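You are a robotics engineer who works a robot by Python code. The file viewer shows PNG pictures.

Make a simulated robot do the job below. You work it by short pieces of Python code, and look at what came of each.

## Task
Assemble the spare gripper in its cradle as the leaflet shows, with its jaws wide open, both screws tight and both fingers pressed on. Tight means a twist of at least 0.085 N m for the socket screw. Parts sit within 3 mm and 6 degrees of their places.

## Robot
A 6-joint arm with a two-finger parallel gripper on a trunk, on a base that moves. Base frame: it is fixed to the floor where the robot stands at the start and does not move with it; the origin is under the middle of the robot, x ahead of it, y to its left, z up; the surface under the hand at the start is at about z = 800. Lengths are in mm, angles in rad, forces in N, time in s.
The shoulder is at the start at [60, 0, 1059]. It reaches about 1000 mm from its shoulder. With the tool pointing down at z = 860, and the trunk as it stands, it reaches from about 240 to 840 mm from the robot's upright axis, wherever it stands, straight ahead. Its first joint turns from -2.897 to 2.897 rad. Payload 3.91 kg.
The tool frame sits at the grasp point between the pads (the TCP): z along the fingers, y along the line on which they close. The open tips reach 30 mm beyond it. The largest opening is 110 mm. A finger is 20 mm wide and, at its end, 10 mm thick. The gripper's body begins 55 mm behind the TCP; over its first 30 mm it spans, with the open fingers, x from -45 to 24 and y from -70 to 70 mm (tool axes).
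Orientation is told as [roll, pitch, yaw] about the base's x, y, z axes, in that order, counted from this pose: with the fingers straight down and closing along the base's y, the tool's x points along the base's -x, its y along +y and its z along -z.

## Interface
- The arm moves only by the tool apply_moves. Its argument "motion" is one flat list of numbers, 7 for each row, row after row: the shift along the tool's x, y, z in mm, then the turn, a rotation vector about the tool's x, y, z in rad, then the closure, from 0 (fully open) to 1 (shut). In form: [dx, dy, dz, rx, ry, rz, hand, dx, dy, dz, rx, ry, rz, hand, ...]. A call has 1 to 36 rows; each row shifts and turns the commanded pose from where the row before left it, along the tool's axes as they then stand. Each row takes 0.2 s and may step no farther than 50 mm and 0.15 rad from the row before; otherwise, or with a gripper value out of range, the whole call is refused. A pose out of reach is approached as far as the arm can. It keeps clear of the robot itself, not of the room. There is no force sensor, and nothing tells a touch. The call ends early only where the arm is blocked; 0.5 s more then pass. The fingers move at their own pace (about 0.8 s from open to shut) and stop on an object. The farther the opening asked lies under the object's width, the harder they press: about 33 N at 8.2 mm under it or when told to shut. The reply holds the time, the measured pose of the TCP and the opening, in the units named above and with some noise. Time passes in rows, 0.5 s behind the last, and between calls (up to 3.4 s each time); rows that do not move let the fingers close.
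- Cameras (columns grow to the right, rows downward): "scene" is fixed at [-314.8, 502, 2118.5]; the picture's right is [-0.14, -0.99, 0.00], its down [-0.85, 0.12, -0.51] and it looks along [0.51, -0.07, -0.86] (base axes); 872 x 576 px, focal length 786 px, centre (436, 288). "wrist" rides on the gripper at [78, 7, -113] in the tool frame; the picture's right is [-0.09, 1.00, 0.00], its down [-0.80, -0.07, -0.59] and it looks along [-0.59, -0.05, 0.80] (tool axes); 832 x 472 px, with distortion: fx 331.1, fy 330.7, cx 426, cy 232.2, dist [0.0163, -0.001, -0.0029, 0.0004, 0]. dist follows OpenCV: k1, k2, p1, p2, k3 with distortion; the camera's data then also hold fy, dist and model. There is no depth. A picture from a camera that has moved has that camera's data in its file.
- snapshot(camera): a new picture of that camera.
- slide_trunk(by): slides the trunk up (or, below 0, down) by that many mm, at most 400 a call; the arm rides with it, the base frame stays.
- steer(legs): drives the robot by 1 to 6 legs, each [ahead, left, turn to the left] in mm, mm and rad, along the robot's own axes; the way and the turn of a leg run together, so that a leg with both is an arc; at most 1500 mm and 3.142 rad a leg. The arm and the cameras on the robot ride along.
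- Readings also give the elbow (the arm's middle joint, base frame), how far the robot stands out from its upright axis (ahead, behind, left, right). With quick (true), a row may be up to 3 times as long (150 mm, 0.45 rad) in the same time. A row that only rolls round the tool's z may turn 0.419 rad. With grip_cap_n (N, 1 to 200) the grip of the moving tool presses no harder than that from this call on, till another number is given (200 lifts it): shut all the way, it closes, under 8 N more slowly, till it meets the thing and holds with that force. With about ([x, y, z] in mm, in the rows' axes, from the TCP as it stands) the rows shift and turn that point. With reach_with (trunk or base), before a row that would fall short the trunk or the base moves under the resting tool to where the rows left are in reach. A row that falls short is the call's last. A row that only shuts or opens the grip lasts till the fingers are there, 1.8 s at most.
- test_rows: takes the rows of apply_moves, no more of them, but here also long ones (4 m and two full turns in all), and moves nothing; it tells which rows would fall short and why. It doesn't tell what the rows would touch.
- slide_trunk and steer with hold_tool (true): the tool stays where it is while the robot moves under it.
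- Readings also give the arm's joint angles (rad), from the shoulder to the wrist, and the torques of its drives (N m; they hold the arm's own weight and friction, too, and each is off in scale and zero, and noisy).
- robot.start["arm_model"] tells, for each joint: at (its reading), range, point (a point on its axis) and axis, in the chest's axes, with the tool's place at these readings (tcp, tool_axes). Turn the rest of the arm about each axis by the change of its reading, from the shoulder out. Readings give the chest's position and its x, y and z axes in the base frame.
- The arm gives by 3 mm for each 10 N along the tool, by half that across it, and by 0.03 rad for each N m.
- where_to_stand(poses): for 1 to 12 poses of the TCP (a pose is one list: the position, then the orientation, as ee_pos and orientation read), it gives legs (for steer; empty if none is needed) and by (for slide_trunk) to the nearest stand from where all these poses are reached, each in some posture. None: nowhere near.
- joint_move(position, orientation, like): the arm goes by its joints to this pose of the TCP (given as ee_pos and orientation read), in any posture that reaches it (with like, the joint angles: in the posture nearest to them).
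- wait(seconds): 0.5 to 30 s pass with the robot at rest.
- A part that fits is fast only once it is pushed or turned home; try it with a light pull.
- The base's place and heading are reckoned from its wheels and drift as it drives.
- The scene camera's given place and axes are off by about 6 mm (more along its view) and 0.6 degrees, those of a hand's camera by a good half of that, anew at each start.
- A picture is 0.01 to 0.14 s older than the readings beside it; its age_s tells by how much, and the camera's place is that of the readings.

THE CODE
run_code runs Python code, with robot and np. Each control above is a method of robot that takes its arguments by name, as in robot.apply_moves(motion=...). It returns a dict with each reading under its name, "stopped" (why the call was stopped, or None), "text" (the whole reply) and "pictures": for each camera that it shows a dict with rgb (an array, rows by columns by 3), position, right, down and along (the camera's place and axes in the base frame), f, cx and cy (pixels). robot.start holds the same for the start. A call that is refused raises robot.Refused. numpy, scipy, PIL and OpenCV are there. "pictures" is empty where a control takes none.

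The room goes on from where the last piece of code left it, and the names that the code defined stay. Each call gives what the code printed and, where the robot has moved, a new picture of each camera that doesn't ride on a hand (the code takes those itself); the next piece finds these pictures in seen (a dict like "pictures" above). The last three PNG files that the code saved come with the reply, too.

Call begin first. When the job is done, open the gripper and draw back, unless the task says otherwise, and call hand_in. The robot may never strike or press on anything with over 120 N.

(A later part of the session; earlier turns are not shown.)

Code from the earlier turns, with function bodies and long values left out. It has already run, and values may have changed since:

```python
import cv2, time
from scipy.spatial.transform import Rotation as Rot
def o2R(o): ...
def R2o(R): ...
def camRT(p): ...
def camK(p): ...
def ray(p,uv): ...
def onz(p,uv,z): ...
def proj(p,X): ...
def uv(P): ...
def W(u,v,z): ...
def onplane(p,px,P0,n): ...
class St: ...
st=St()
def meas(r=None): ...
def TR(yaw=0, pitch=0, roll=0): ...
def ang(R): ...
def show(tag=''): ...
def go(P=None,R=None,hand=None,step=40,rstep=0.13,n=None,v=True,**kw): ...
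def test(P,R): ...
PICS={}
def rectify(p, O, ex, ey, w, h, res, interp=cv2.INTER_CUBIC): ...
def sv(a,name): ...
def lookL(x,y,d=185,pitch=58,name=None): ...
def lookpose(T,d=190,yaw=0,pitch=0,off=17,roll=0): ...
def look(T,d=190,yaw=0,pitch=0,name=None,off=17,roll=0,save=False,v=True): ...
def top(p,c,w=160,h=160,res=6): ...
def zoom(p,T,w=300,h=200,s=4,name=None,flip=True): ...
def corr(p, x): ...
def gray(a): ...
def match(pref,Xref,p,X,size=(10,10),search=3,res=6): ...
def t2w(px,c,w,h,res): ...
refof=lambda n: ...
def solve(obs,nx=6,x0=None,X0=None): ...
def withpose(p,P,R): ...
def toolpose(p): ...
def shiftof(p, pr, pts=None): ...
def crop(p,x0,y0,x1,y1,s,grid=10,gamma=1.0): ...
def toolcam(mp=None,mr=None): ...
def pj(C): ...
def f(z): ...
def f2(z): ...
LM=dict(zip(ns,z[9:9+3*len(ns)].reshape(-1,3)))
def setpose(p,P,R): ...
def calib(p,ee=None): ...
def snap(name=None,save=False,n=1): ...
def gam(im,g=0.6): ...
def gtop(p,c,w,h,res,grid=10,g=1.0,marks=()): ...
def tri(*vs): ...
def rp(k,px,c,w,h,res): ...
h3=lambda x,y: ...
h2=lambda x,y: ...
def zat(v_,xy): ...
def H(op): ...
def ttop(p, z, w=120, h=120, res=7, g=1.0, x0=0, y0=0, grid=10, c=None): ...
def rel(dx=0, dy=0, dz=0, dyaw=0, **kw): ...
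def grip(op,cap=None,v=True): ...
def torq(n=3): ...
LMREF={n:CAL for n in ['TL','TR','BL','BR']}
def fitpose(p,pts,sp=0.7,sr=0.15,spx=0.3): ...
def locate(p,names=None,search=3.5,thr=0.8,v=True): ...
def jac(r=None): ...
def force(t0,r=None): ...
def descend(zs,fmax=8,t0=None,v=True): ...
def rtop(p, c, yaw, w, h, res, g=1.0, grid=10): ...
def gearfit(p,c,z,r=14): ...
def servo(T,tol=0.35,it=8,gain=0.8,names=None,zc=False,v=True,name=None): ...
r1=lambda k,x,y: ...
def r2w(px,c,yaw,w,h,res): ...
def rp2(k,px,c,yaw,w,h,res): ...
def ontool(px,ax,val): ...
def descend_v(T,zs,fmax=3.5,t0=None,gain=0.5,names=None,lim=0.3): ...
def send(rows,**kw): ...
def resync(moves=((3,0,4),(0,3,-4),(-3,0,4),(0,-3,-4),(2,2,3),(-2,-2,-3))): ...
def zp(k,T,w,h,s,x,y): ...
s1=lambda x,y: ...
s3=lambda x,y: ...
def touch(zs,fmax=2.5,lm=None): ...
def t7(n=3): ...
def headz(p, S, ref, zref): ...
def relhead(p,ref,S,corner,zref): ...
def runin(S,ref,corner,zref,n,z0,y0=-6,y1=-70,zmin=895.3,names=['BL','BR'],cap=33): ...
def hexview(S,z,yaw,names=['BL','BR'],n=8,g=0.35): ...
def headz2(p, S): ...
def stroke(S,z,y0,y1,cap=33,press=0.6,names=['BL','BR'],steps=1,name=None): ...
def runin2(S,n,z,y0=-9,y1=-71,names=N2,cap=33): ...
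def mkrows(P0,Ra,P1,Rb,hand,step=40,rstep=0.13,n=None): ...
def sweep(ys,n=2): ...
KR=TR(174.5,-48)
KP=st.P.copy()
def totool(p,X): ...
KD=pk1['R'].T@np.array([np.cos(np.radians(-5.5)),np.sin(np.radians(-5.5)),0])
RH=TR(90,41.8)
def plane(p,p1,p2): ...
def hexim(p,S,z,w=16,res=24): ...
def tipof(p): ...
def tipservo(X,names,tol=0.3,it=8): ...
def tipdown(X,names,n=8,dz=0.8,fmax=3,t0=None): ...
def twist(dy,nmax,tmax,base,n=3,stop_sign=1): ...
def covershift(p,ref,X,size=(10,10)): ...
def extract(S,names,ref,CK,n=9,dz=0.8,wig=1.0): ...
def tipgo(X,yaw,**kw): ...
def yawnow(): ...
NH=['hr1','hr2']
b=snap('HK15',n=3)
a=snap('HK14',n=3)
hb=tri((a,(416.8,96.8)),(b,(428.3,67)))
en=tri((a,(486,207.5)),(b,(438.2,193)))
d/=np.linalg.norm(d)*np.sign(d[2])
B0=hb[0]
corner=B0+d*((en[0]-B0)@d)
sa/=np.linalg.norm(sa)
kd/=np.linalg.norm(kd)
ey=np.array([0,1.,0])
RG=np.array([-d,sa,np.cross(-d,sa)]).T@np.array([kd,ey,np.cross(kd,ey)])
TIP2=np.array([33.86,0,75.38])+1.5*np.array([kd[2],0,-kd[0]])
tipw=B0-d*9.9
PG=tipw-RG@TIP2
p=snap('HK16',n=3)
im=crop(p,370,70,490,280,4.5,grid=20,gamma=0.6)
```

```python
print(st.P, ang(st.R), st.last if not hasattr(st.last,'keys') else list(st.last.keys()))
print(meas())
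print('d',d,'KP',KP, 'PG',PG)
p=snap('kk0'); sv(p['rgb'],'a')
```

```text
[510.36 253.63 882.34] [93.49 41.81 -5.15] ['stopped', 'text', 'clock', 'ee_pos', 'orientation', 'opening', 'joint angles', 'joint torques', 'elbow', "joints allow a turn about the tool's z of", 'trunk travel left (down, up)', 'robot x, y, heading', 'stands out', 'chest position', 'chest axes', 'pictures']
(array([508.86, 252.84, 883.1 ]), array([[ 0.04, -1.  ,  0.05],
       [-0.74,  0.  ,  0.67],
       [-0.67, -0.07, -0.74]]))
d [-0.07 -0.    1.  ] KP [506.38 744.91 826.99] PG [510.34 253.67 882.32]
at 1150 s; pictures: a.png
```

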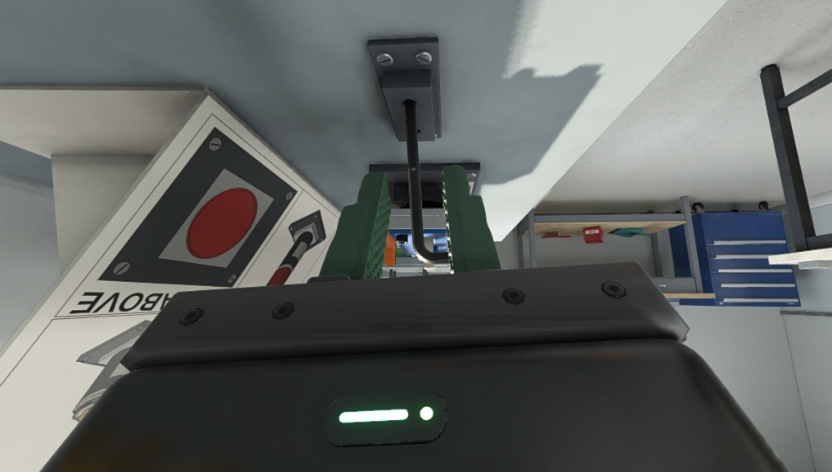

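```python
go(st.P+[0.8,0.5,0],step=3)
t0=torq(2)
grip(8,cap=15); grip(0,cap=25)
print(force(t0))
p=snap('kk1'); sv(crop(p,330,30,510,290,3),'a')
```

```text
meas [508.89 252.7  883.2 ] [93.29 41.88 -5.33] | err [-2.27 -1.42  0.9 ] [ 0.08 -0.13 -0.32] open 25.8 q [ 0.01  0.81  0.    1.72  1.03  0.9  -2.42]
grip meas [509.27 252.95 883.5 ] [93.06 41.94 -4.93] | err [-1.9  -1.17  1.2 ] [ 0.12  0.17 -0.28] open 9.2 q [ 0.01  0.81  0.    1.72  1.03  0.9  -2.41]
grip meas [508.83 253.78 883.1 ] [93.29 41.88 -5.21] | err [-2.34 -0.34  0.8 ] [ 0.07 -0.04 -0.25] open 4.7 q [ 0.01  0.81  0.    1.72  1.03  0.9  -2.42]
[0.86 0.34 3.42]
at 1153 s; pictures: scene, a.png
```

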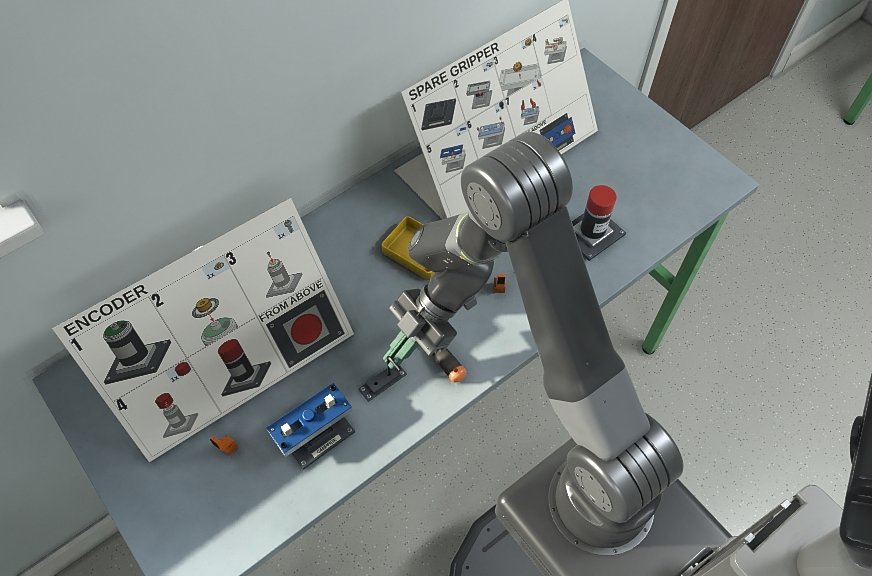

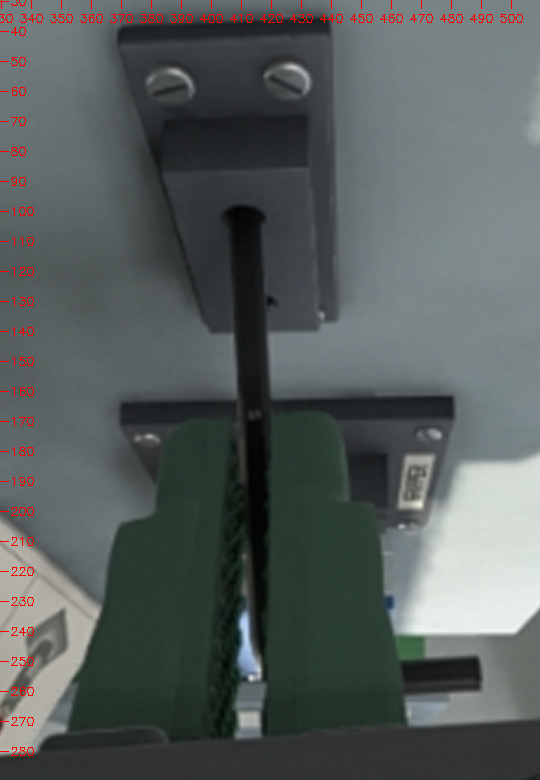

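```python
dd=np.array(d)/np.linalg.norm(d)
for s in (3,4,5,6):
    go(st.P+dd*s,step=4,v=False); print(st.P,force(t0),st.last['opening'])
p=snap('kk2'); sv(crop(p,330,0,510,290,3),'a')
```

```text
[510.97 254.14 885.27] [ 1.1  -0.87  0.39] 4.7
[510.7  254.14 889.29] [ 1.57 -1.46  1.18] 4.7
[510.36 254.13 894.24] [-0.05 -0.49  0.28] 4.7
[509.96 254.09 900.25] [-0.4  -0.42  0.69] 4.7
at 1156 s; pictures: scene, a.png
```

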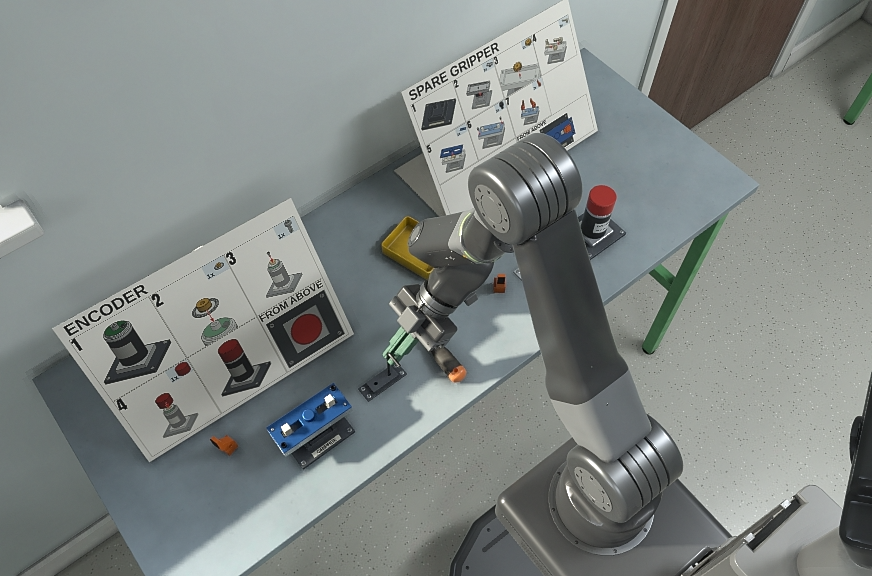

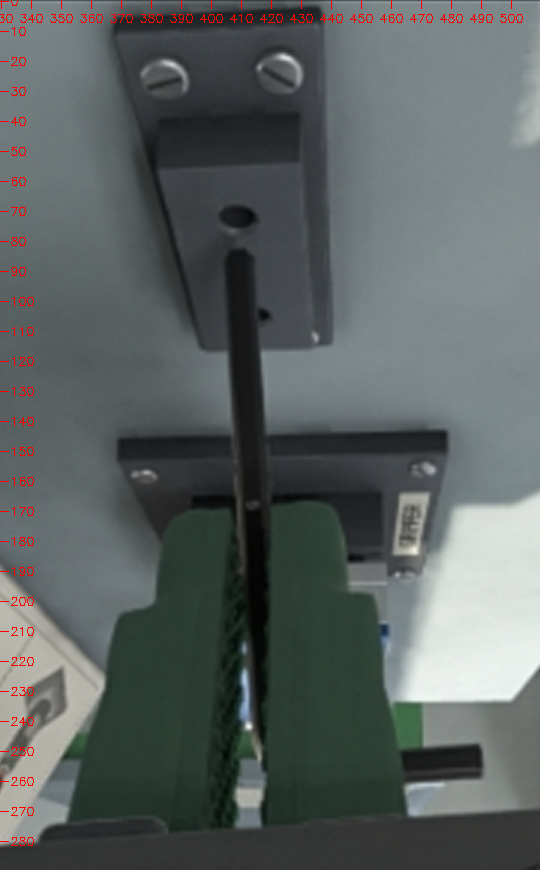

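```python
go(st.P+[0,0,75],step=25)
go([490,300,1010],TR(110,10),step=25,rstep=0.08)
go([490,650,1000],TR(174.5,-10),step=30,rstep=0.08)
go([500,730,930],KR,step=25,rstep=0.08)
p=snap('kk3'); sv(p['rgb'],'a')
print(ang(KR), st.P+st.R@TIP2)
```

```text
meas [508.21 254.72 974.7 ] [93.23 41.83 -5.1 ] | err [-1.73  0.64 -0.57] [ 0.01  0.04 -0.23] open 4.7 q [-0.01  0.58  0.    1.72  0.91  1.01 -2.18]
 meas [ 488.42  300.89 1011.3 ] [109.84   9.74   0.17] | err [-1.56  0.89  1.25] [-0.27  0.05 -0.11] open 4.7 q [-0.43  0.45  0.    1.71  0.2   0.98 -1.62]
 meas [491.34 652.19 999.2 ] [174.31 -10.2   -0.17] | err [ 1.36  2.19 -0.81] [ 0.12 -0.23 -0.15] open 4.7 q [-1.07  0.84  0.    1.15 -0.18  1.08 -1.91]
 meas [501.37 729.84 930.2 ] [174.6  -48.07   0.  ] | err [ 1.35 -0.19  0.24] [-0.03 -0.04  0.11] open 4.7 q [-1.24  1.08  0.    1.23 -1.1   0.94 -1.09]
[174.5 -48.    0. ] [578.35 722.49 906.22]
at 1166 s; pictures: scene, a.png
```

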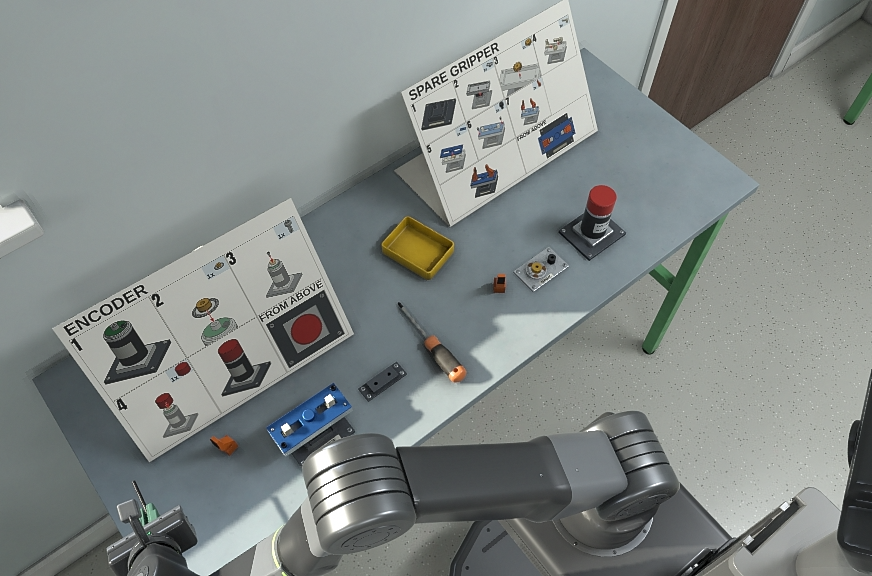

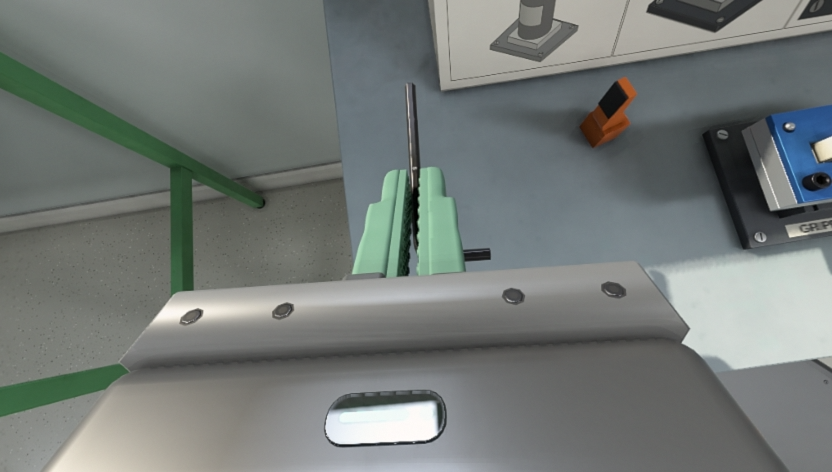

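```python
go(KP+[0,0,45],KR,step=20)
go(KP+[0,0,10],KR,step=12)
p=snap('kk4'); sv(p['rgb'],'a')
p=touch([836,833,831,829.5,828.5,827.5,826.8],fmax=2.5)
sv(p['rgb'],'b')
```

```text
meas [508.04 746.32 871.6 ] [174.6  -48.01   0.17] | err [ 1.67  1.4  -0.42] [-0.14  0.02 -0.02] open 4.7 q [-1.23  1.21  0.    1.15 -1.13  0.92 -1.04]
 meas [505.64 745.17 837.5 ] [174.6  -48.01   0.29] | err [-0.74  0.24  0.46] [-0.21  0.03 -0.1 ] open 4.7 q [-1.23  1.27  0.    1.14 -1.17  0.89 -0.98]
z cmd 836.0 est 835.4 F [0. 0. 0.]
z cmd 833.0 est 832.9 F [-0.13 -0.02  0.36]
z cmd 831.0 est 830.8 F [-0.16 -0.07 -0.36]
z cmd 829.5 est 829.2 F [0.32 0.1  0.5 ]
z cmd 828.5 est 828.6 F [ 0.46 -0.34 -0.28]
z cmd 827.5 est 827.3 F [ 0.57 -0.07  0.34]
z cmd 826.8 est 827.1 F [-1.12  0.84  2.2 ]
at 1171 s; pictures: scene, a.png, b.png
```

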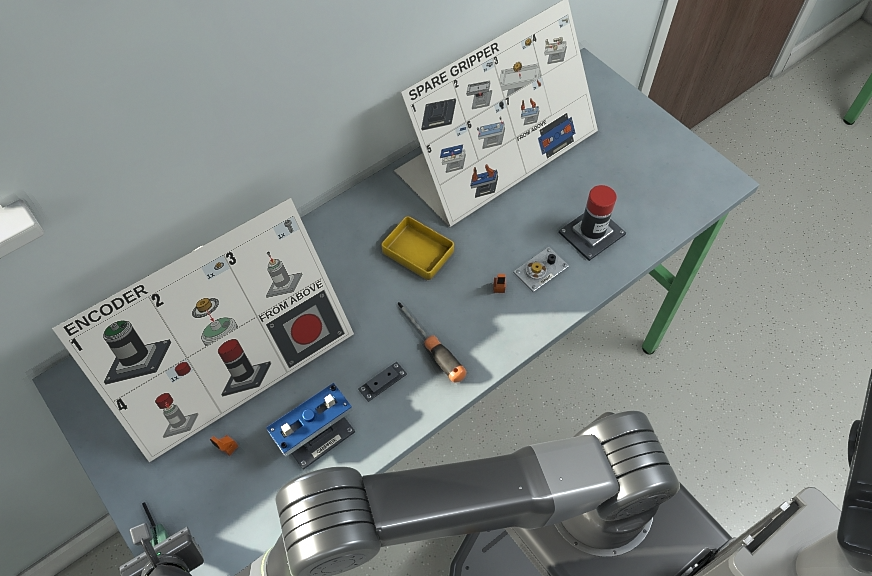

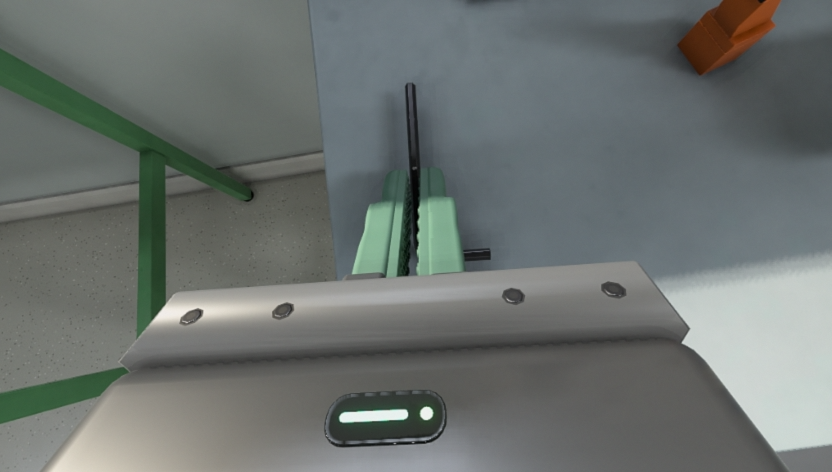

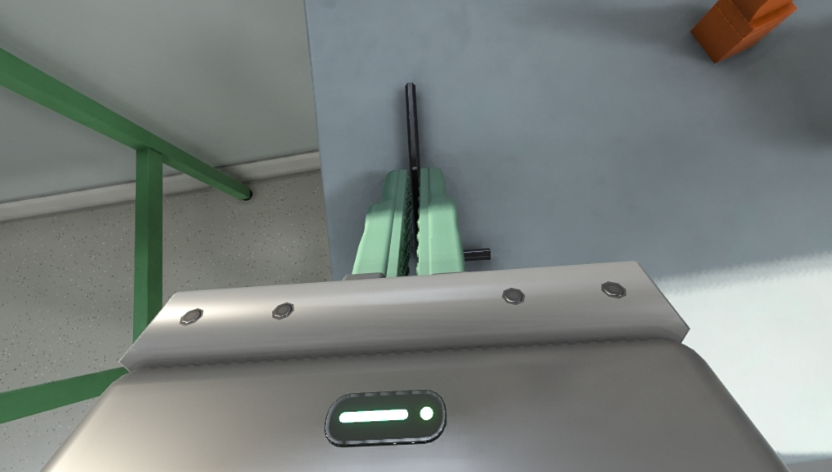

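```python
go(st.P+[0,0,0.6],step=3)
grip(10,cap=25); grip(18)
p=snap('kk5'); sv(p['rgb'],'a')
go(st.P+[0,0,12],step=6)
go(st.P+[0,0,90],step=25)
p=snap('kk6'); sv(p['rgb'],'b')
sv(gtop(p,[540,730,802],160,160,4),'c')
```

```text
meas [507.05 745.39 827.6 ] [174.6  -48.01   0.  ] | err [0.64 0.46 0.26] [-0.02  0.01  0.11] open 4.7 q [-1.23  1.28  0.    1.13 -1.18  0.89 -0.97]
grip meas [507.12 745.12 827.6 ] [174.54 -48.13   0.  ] | err [0.71 0.19 0.26] [-0.03 -0.1   0.05] open 9.6 q [-1.23  1.28  0.    1.13 -1.18  0.89 -0.97]
grip meas [507.14 744.76 827.6 ] [174.31 -47.96   0.23] | err [ 0.74 -0.17  0.26] [-0.17  0.08 -0.35] open 18.1 q [-1.23  1.29  0.    1.13 -1.17  0.89 -0.97]
 meas [508.21 745.41 840.5 ] [174.31 -47.96   0.11] | err [1.8  0.48 1.19] [-0.09  0.08 -0.26] open 18.5 q [-1.23  1.26  0.    1.13 -1.16  0.9  -0.99]
 meas [507.43 745.86 929.6 ] [174.31 -47.96   0.11] | err [1.04 0.97 0.29] [-0.09  0.08 -0.26] open 18.5 q [-1.24  1.11  0.    1.15 -1.07  0.96 -1.13]
at 1175 s; pictures: scene, a.png, b.png, c.png
```

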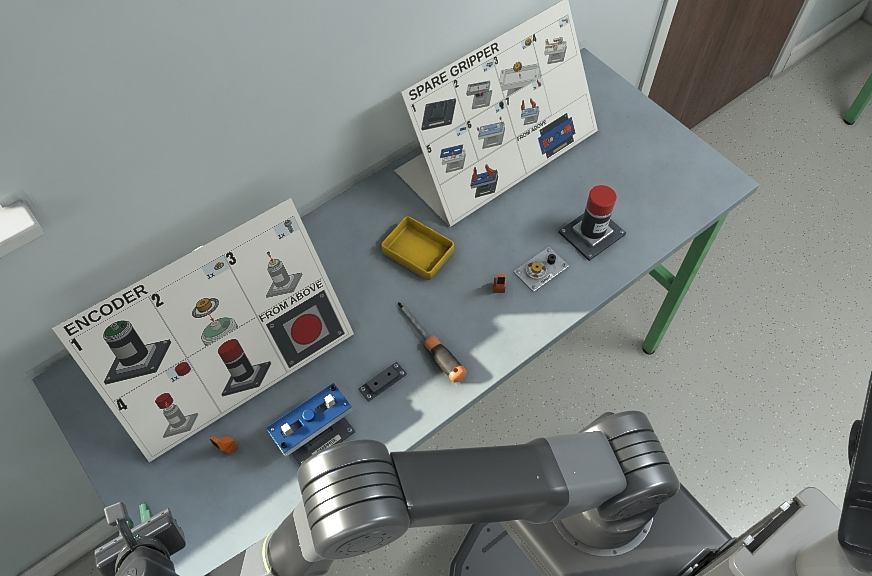

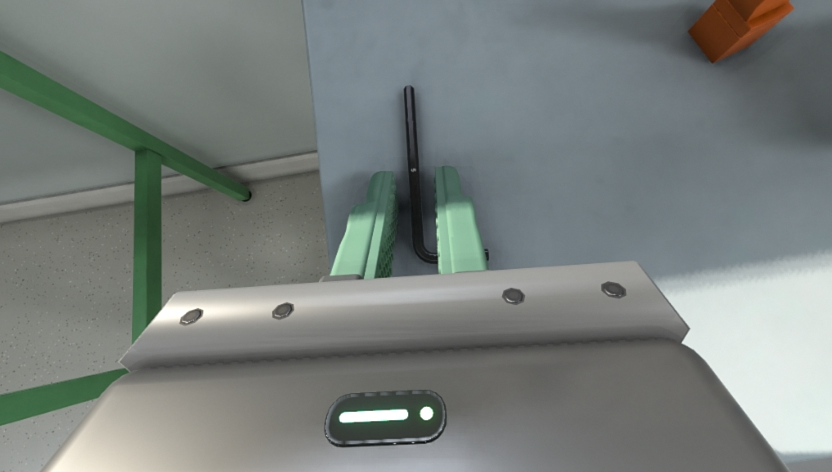

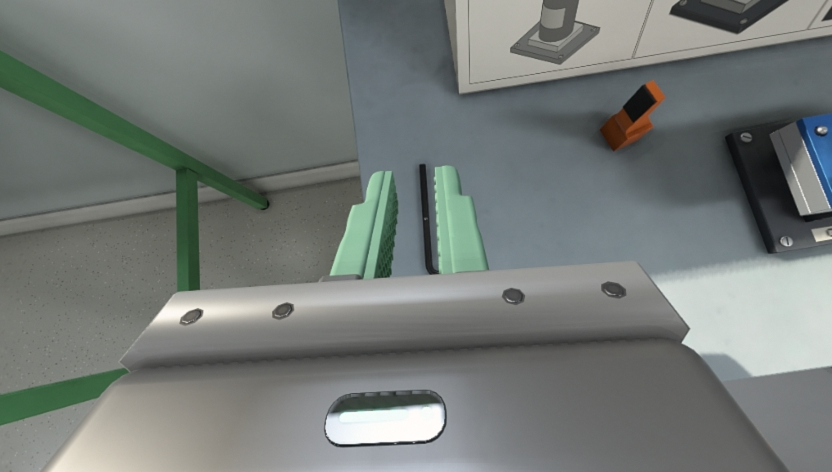

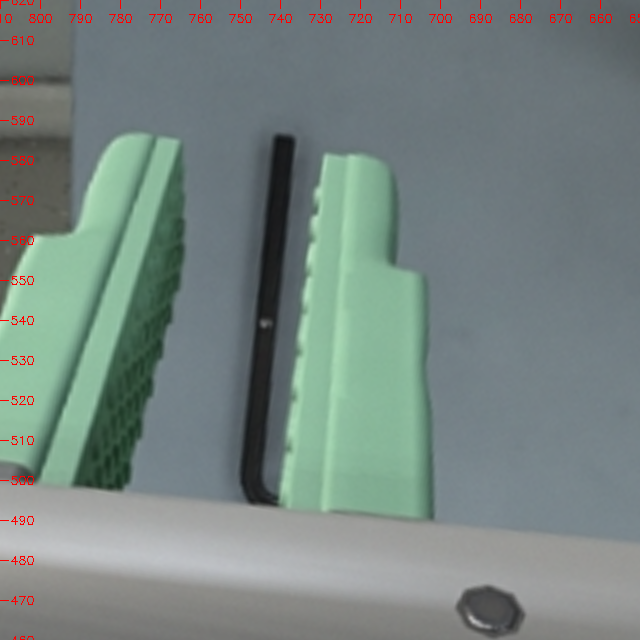

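```python
print(list(PICS.keys()))
grip(60,cap=200)
go([500,700,990],TR(174.5,-20),step=25,rstep=0.08)
for yaw,pitch in [(174,-20),(140,0),(90,0),(45,0),(0,0)]:
    P,R=lookpose([571,580,825],170,yaw,pitch,17,0); print(yaw,pitch,P,P+R@np.array([78,7,-113]))
```

```text
['L0', 'L10', 'L11', 'L12', 'L20', 'L21', 'L22', 'L30', 'L31', 'H0', 'H1', 'H2', 'RB0', 'CV0', 'FB0', 'G0', 'S0', 'C0', 'K0', 'K1', 'K2', 'K3', 'K4', 'K5', 'K6', 'K7', 'K8', 'K9', 'K10', 'K11', 'K12', 'K13', 'K14', 'K15', 'K16', 'K17', 'F110', 'F80', 'F55', 'F30', 'F12', 'F0', 'H3', 'H4', 'H5', 'H6', 'A0', 'G1', 'G2', 'G3', 'G4', 'G5', 'G6', 'A1', 'RB1', 'RB2', 'RB3', 'RB4', 'RB5', 'A2', 'RA0', 'RA1', 'RA2', 'RA3', 'RA4', 'last', 'RA5', 'A3', 'CV1', 'CV2', 'CV3', 'CV4', 'CV5', 'CV6', 'B0', 'B1', 'S1', 'S2', 'S3', 'HK0', 'S4', 'S5', 'S6', 'S7', 'S8', 'S9', 'B2', 'S10', 'S11', 'S12', 'S13', 'REF2', 'HK1', 'HK2', 'HK3', 'HK4', 'HK5', 'HK6', 'HK7', 'HK8', 'HK9', 'HK10', 'HK11', 'HK12', 'HK13', 'T1', 'T2', 'T3', 'T4', 'REFK', 'T5', 'REFK2', 'T6', 'T7', 'HK15', 'HK14', 'HK16', 'kk0', 'kk1', 'kk2', 'kk3', 'kk4', 'kk5', 'kk6']
grip meas [507.79 745.89 929.7 ] [174.49 -48.01   0.34] | err [1.4  0.99 0.39] [-0.25  0.04 -0.26] open 59.5 q [-1.24  1.11  0.    1.15 -1.07  0.96 -1.14]
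 meas [500.75 701.07 990.5 ] [174.2  -19.77  -0.06] | err [0.75 1.09 0.52] [ 0.05  0.24 -0.27] open 59.5 q [-1.14  0.93  0.    1.06 -0.38  1.06 -1.75]
174 -20 [528.61 595.56 861.49] [562.34 584.98 994.35]
140 0 [556.14 606.89 874.26] [611.39 551.39 987.26]
90 0 [582.05 608.67 874.26] [575.05 530.67 987.26]
45 0 [599.08 592.46 874.26] [538.98 542.25 987.26]
0 0 [599.67 568.95 874.26] [521.67 575.95 987.26]
at 1178 s; pictures: scene
```

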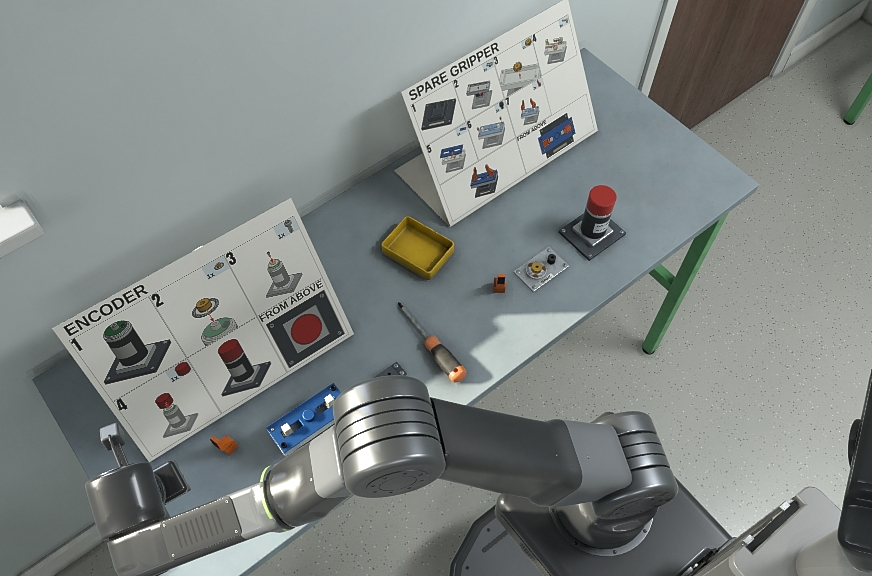

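```python
ims=[cv2.resize(PICS[k]['rgb'],(416,236)) for k in ['L0','L10','L11','L12','L20','L21','L22','L30','L31']]
sv(np.vstack([np.hstack(ims[i*3:i*3+3]) for i in range(3)]),'a')
sv(PICS['FB0']['rgb'],'b')
```

```text
at 1178 s; pictures: a.png, b.png
```

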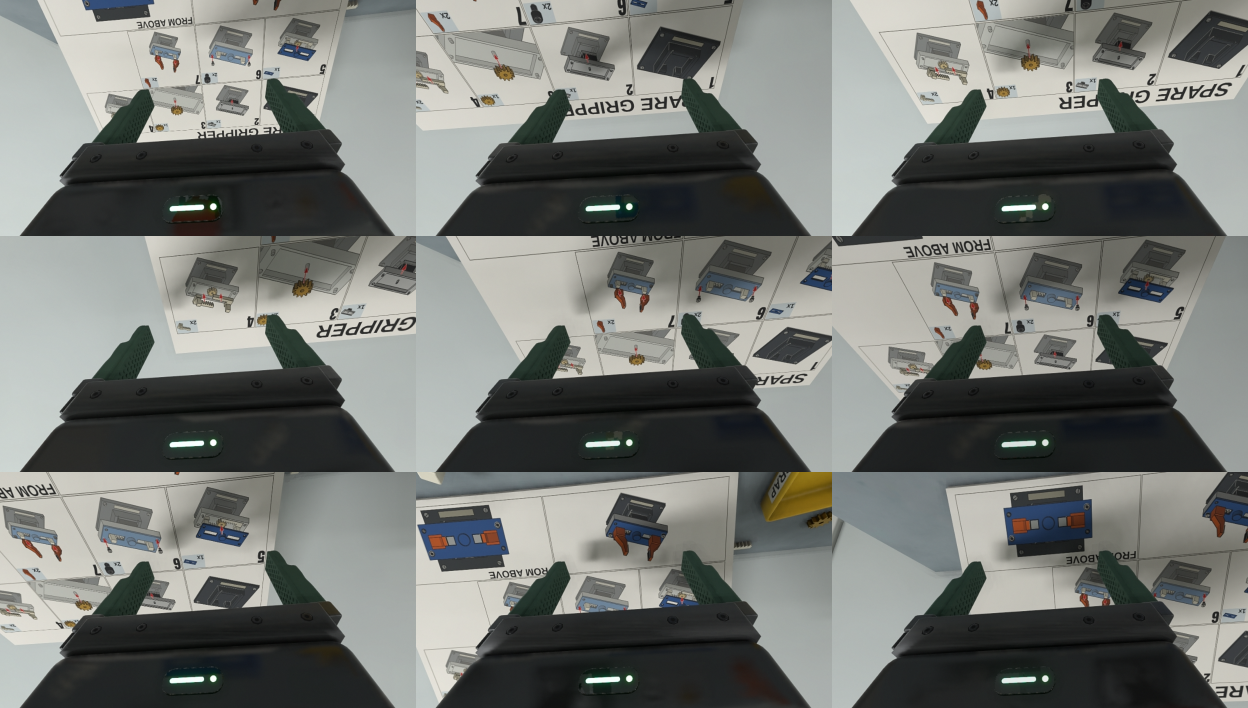

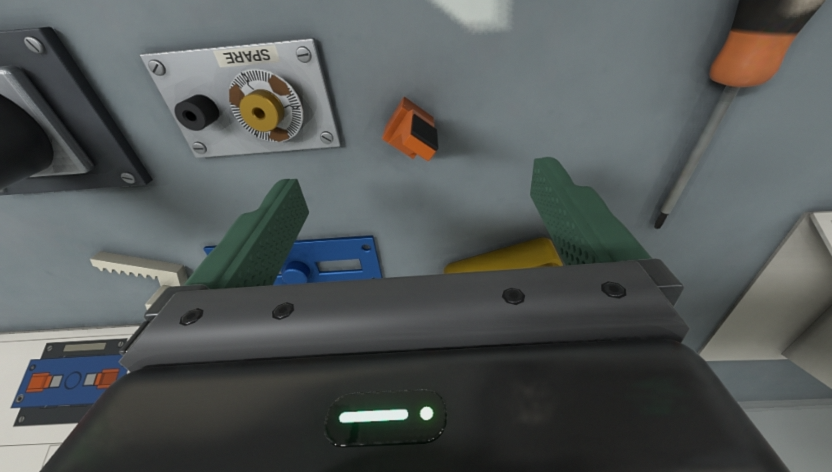

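```python
def cr(k,x0,y0,x1,y1,s):
    return cv2.resize(PICS[k]['rgb'][y0:y1,x0:x1],None,fx=s,fy=s,interpolation=cv2.INTER_CUBIC)[::-1,::-1]
a=cr('L20',340,20,520,200,4); b=cr('L30',350,20,530,200,4); 
sv(np.hstack([a,b]).copy(),'a')
sv(cr('L31',320,10,540,180,5).copy(),'b')
```

```text
at 1178 s; pictures: a.png, b.png
```

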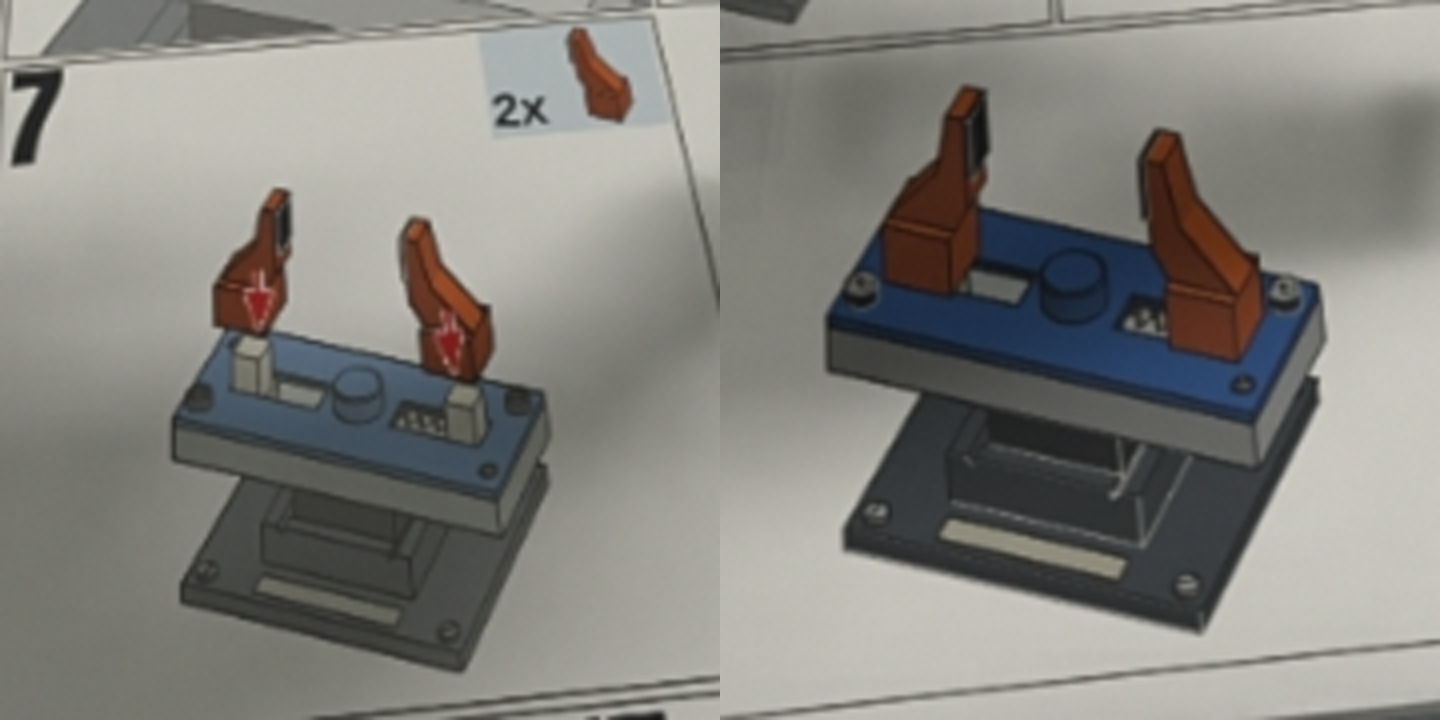

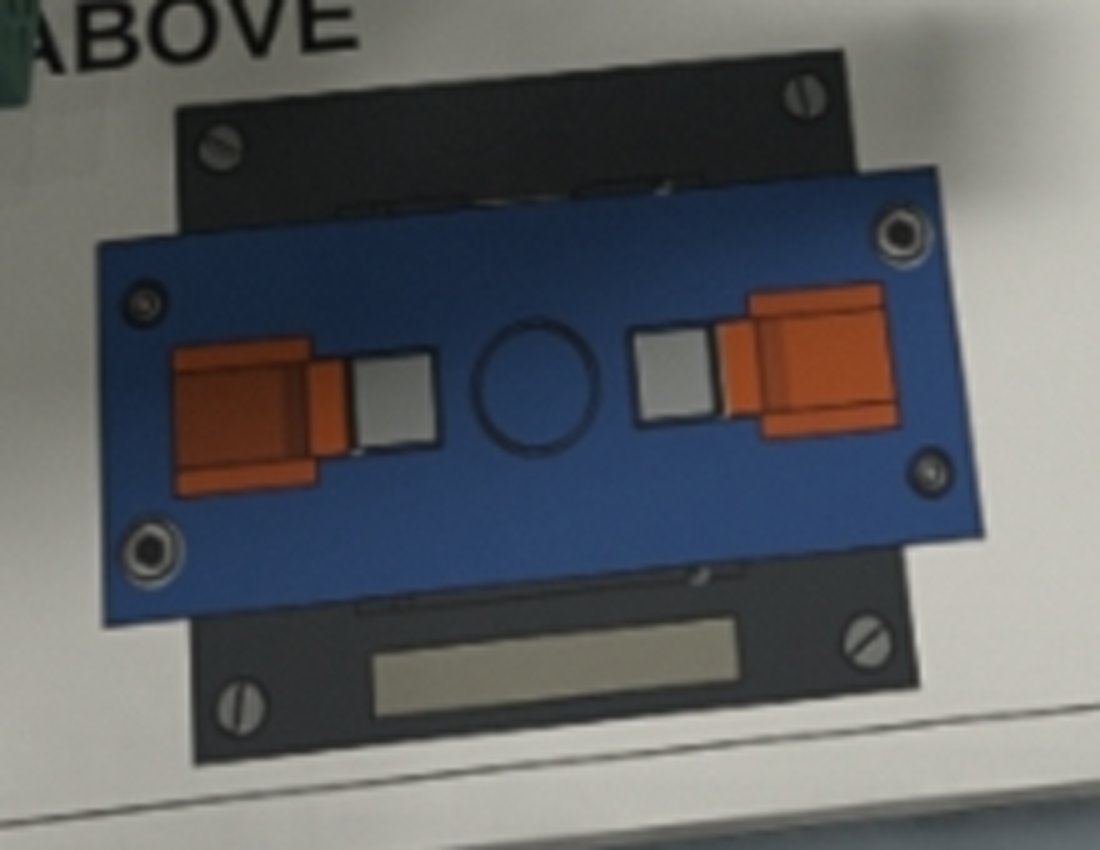

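```python
grip(80)
go([520,620,990],TR(135,0),step=30,rstep=0.1)
p=look([571,580,825],215,135,0,'FA0'); sv(p['rgb'],'a')
go(st.P+[-20,0,40],step=30)
go([560,600,960],TR(45,0),step=30,rstep=0.1)
p=look([571,580,825],215,45,0,'FA1'); sv(p['rgb'],'b')
go([560,580,960],TR(-45,0),step=30,rstep=0.1)
p=look([571,580,825],215,-45,0,'FA2'); sv(p['rgb'],'c')
```

```text
grip meas [500.96 700.83 990.2 ] [174.26 -19.77   0.06] | err [0.96 0.86 0.22] [-0.05  0.25 -0.25] open 79.7 q [-1.14  0.93  0.    1.07 -0.38  1.06 -1.75]
 meas [521.2  619.36 990.  ] [134.54  -0.17  -0.06] | err [ 1.21 -0.6   0.04] [-0.07 -0.17 -0.46] open 79.7 q [-0.95  0.87  0.    1.07 -0.01  1.2  -1.41]
 meas [570.01 598.67 918.4 ] [134.65  -0.17   0.11] | err [ 2.16 -0.14  1.15] [-0.19 -0.05 -0.35] open 79.7 q [-0.87  1.    0.    1.04 -0.    1.1  -1.5 ]
 meas [549.48 597.17 958.5 ] [134.65  -0.17   0.11] | err [ 1.64 -1.57  1.24] [-0.19 -0.05 -0.35] open 79.7 q [-0.9   0.92  0.    1.08 -0.    1.15 -1.47]
 meas [561.66 601.43 958.7 ] [44.59 -0.23 -0.06] | err [ 1.66  1.44 -1.26] [-0.19  0.11 -0.4 ] open 79.7 q [-0.88  0.94  0.    1.03  0.    1.17  0.09]
 meas [591.25 582.87 917.7 ] [44.64 -0.23 -0.06] | err [ 1.41 -0.27  0.45] [-0.19  0.11 -0.35] open 79.7 q [-0.83  1.02  0.    1.01  0.    1.11  0.03]
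 meas [561.39 579.85 961.2 ] [-44.97  -0.06  -0.34] | err [ 1.4  -0.17  1.24] [-0.19  0.27  0.05] open 79.7 q [-0.86  0.91  0.    1.09  0.    1.15  1.62]
 meas [575.   562.24 916.9 ] [-44.91  -0.06  -0.23] | err [ 0.87  1.04 -0.36] [-0.11  0.19  0.11] open 79.7 q [-0.82  0.96  0.    1.12  0.    1.06  1.58]
at 1192 s; pictures: scene, a.png, b.png, c.png
```

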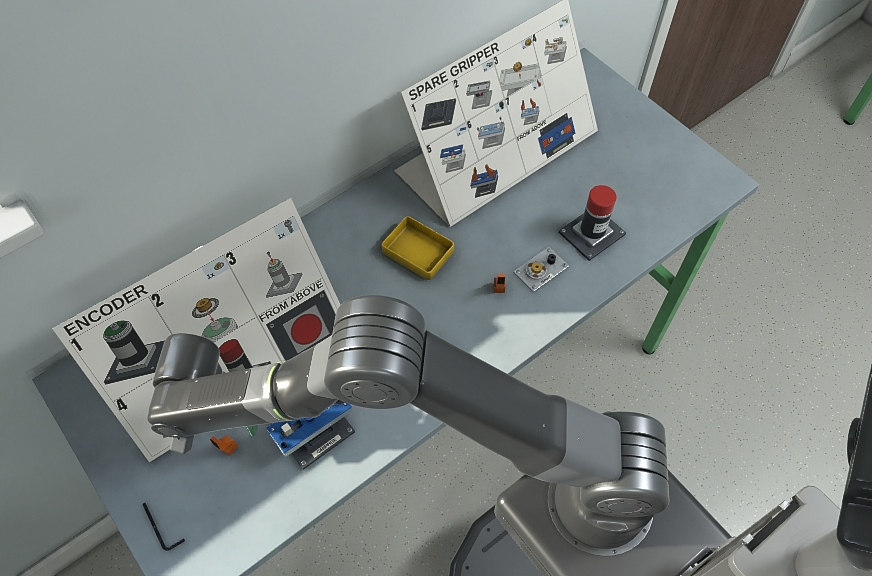

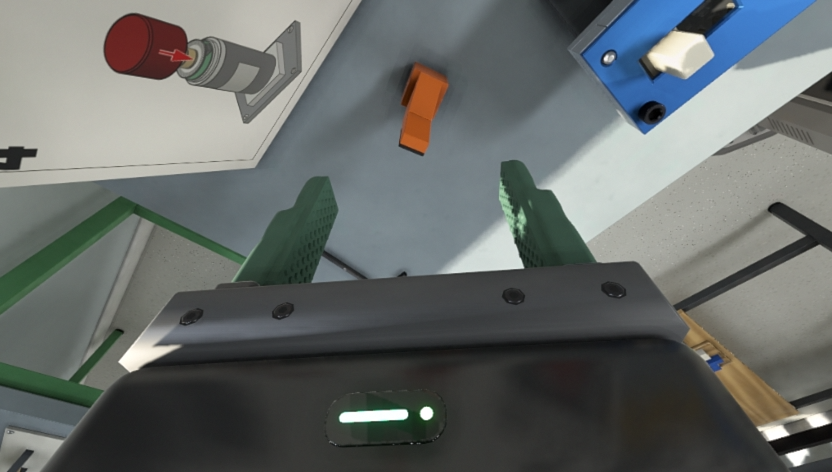

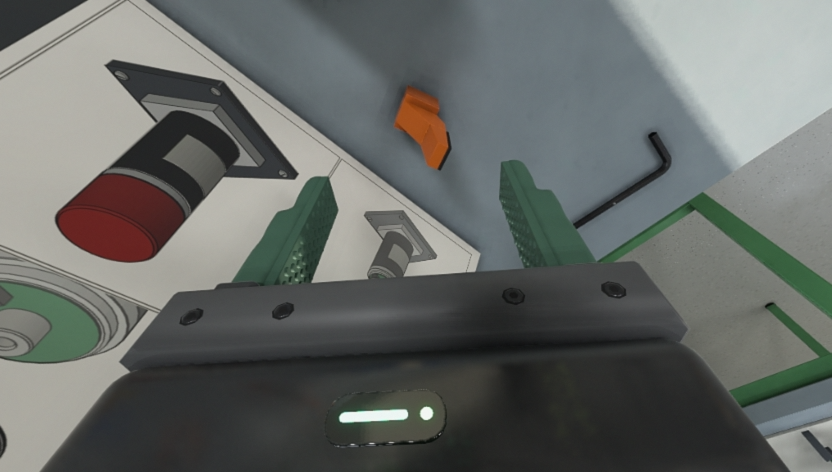

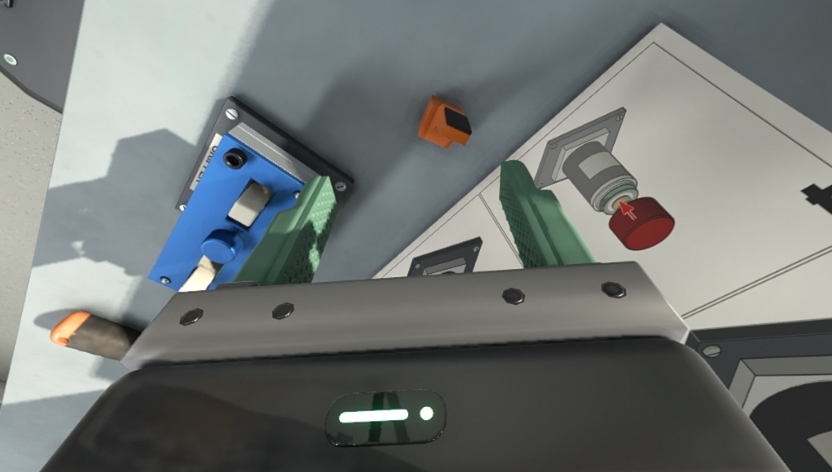

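```python
sv(crop(PICS['FA0'],385,50,465,165,8),'a')
sv(crop(PICS['FA1'],385,75,465,180,8),'b')
sv(crop(PICS['FA2'],405,85,485,160,8),'c')
```

```text
at 1192 s; pictures: a.png, b.png, c.png
```

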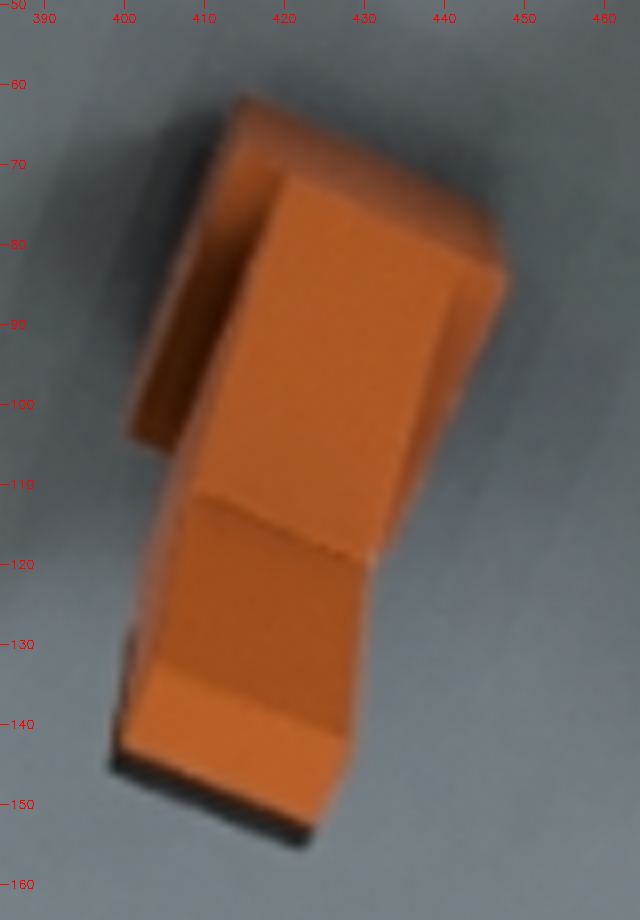

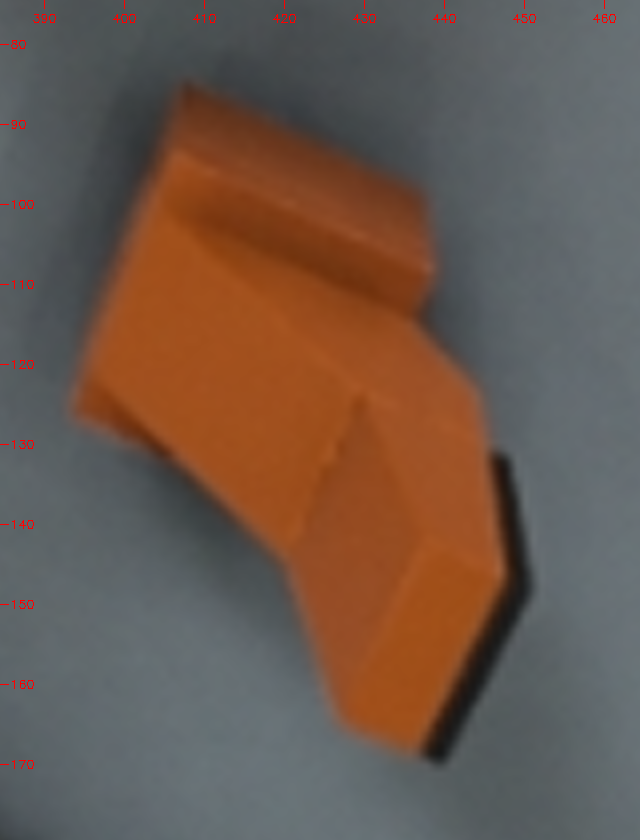

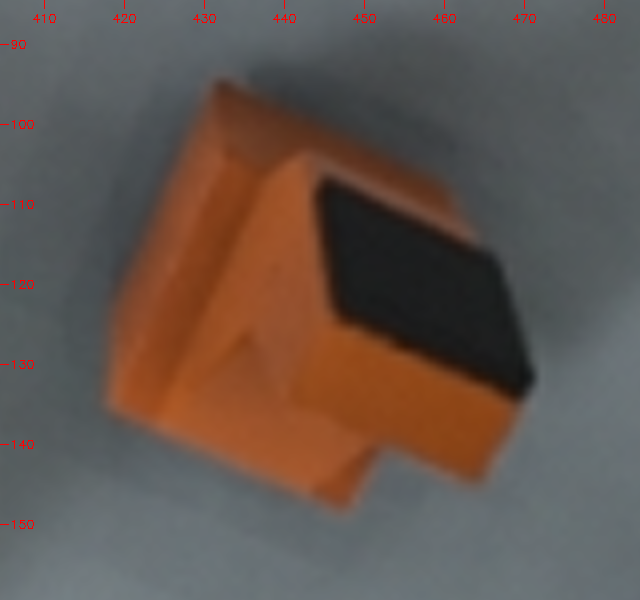

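```python
from scipy.optimize import least_squares
def fpts(g):
    a,b,hb,c,x1,x2,ht=g
    return {'tb-':(-b,-a,hb),'tb+':(-b,a,hb),'tf-':(b,-a,hb),'tf+':(b,a,hb),'bb-':(-b,-a,0),'bb+':(-b,a,0),'bf-':(b,-a,0),'bf+':(b,a,0),
            'Tb-':(x1,-c,ht),'Tb+':(x1,c,ht),'Tf-':(x2,-c,ht),'Tf+':(x2,c,ht)}
obsA={'FA0':{'tb-':(415.3,67.8),'tb+':(447.8,83.7),'tf-':(400.5,104),'bb-':(415,61),'bb+':(445.5,76),'Tb-':(403.7,132.3),'Tb+':(428.3,142),'Tf-':(399.7,143),'Tf+':(423.5,152.7)},
'FA1':{'tb+':(406.3,93),'tf+':(438.7,108.2),'tb-':(393.5,126),'bb+':(407.8,85),'bf+':(437.5,98.5),'Tb+':(437.5,141.7),'Tb-':(427.2,165),'Tf+':(447.5,146.5),'Tf-':(437,168.8)},
'FA2':{'tb+':(417.7,135.5),'tb-':(447.7,148.5),'tf+':(432.7,102.5),'bf+':(432,94.3),'bf-':(460.5,107.8),'Tb+':(440.5,134.5),'Tb-':(464.5,145),'Tf+':(446.3,124.7),'Tf-':(470,134.5)}}
def Rz(a): return Rot.from_euler('z',a,degrees=True).as_matrix()
def res(x,obs):
    out=[]; Pn=fpts(x[4:11])
    for i,(k,o) in enumerate(obs.items()):
        sh=x[11+3*i:14+3*i]
        for n,px in o.items():
            X=np.array(x[:3])+Rz(x[3])@np.array(Pn[n])+sh
            out+=list(proj(PICS[k],X)[0]-px)
        out+=list(sh*0.5)
    out.append((x[2]-799.3)*1.0)
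    return np.array(out)
s=least_squares(res,[571,580,799.3,112,11,11,20,7,10,17,58]+[0]*9,args=(obsA,))
print(s.x, np.sqrt(np.mean(s.fun**2)))
```

```text
[581.91 575.69 799.23 105.86  10.72  10.96  20.82   6.73  10.14  16.05  67.45   0.42   0.25  -0.25  -0.19  -0.6   -0.2   -0.22   0.36   0.16] 0.29112647201149705
at 1192 s; pictures: none, as the robot has not moved
```

```python
FG=s.x[4:11].copy(); FA=s.x[:4].copy()
go(st.P+[-20,0,50],step=30)
go([516,488.7,960],TR(-91.3),step=30,rstep=0.1)
grip(40)
go([516,488.7,925],step=20)
p=snap('PL0',n=2); locate(p); sv(p['rgb'],'a')
sv(gtop(p,[516,490,881.5],60,60,12),'b')
print(LM, LMREF)
```

```text
meas [555.26 560.52 967.9 ] [-44.91   0.06  -0.11] | err [ 1.14 -0.63  0.64] [-0.11  0.03  0.11] open 79.7 q [-0.85  0.87  0.    1.15  0.    1.13  1.61]
 meas [516.99 489.19 961.8 ] [-91.55   0.23   0.17] | err [0.94 0.52 1.82] [-0.22 -0.17 -0.23] open 79.7 q [-0.81  0.74  0.    1.43 -0.    0.97  2.39]
grip meas [517.63 490.09 960.1 ] [-91.44   0.29   0.  ] | err [1.58 1.42 0.12] [-0.28 -0.   -0.12] open 39.6 q [-0.81  0.74  0.    1.43 -0.    0.98  2.39]
 meas [516.95 488.52 926.3 ] [-91.44   0.29   0.  ] | err [ 0.91 -0.15  1.32] [-0.28 -0.   -0.12] open 39.6 q [-0.81  0.8   0.    1.45 -0.    0.9   2.39]
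locate [('TL', 0.91), ('BL', 0.85), ('BR', 0.81)] shift [ 0.66  0.19 -0.36] res [-0.1 -0.   0.3 -0.1 -0.2  0.1] -> P [517.7  489.07 925.25] [-91.47   0.22   0.06] P-cmd [1.65 0.4  0.27]
{'BL': array([475.21, 490.75, 808.8 ]), 'BR': array([474.94, 394.58, 808.75]), 'L1': array([476.11, 461.25, 807.35]), 'L2': array([476.07, 442.47, 807.35]), 'L3': array([476.05, 423.74, 807.37]), 'TL': array([557.61, 490.31, 808.55]), 'TR': array([557.05, 394.09, 808.85]), 'hBL': array([497.99, 503.86, 860.  ]), 'hTR': array([533.99, 381.14, 860.  ]), 'hs1': array([506.87, 330.41, 805.3 ]), 'hs2': array([524.43, 330.1 , 805.3 ]), 'hr1': array([524.2, 254.5, 805.3]), 'hr2': array([506.5, 254.5, 805.3])} {'TL': ['K0', 'K1', 'K2', 'K3', 'K4', 'K5', 'K6', 'K7', 'K8', 'K9', 'K10', 'K11', 'K12', 'K13', 'K14', 'K15', 'K16', 'K17'], 'TR': ['K0', 'K1', 'K2', 'K3', 'K4', 'K5', 'K6', 'K7', 'K8', 'K9', 'K10', 'K11', 'K12', 'K13', 'K14', 'K15', 'K16', 'K17'], 'BL': ['K0', 'K1', 'K2', 'K3', 'K4', 'K5', 'K6', 'K7', 'K8', 'K9', 'K10', 'K11', 'K12', 'K13', 'K14', 'K15', 'K16', 'K17'], 'BR': ['K0', 'K1', 'K2', 'K3', 'K4', 'K5', 'K6', 'K7', 'K8', 'K9', 'K10', 'K11', 'K12', 'K13', 'K14', 'K15', 'K16', 'K17'], 'hBL': ['A0', 'G5', 'A1'], 'hTR': ['A0', 'G5', 'A1'], 'hs1': ['S12'], 'hs2': ['S12'], 'hr1': ['T7'], 'hr2': ['T7']}
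at 1196 s; pictures: scene, a.png, b.png
```

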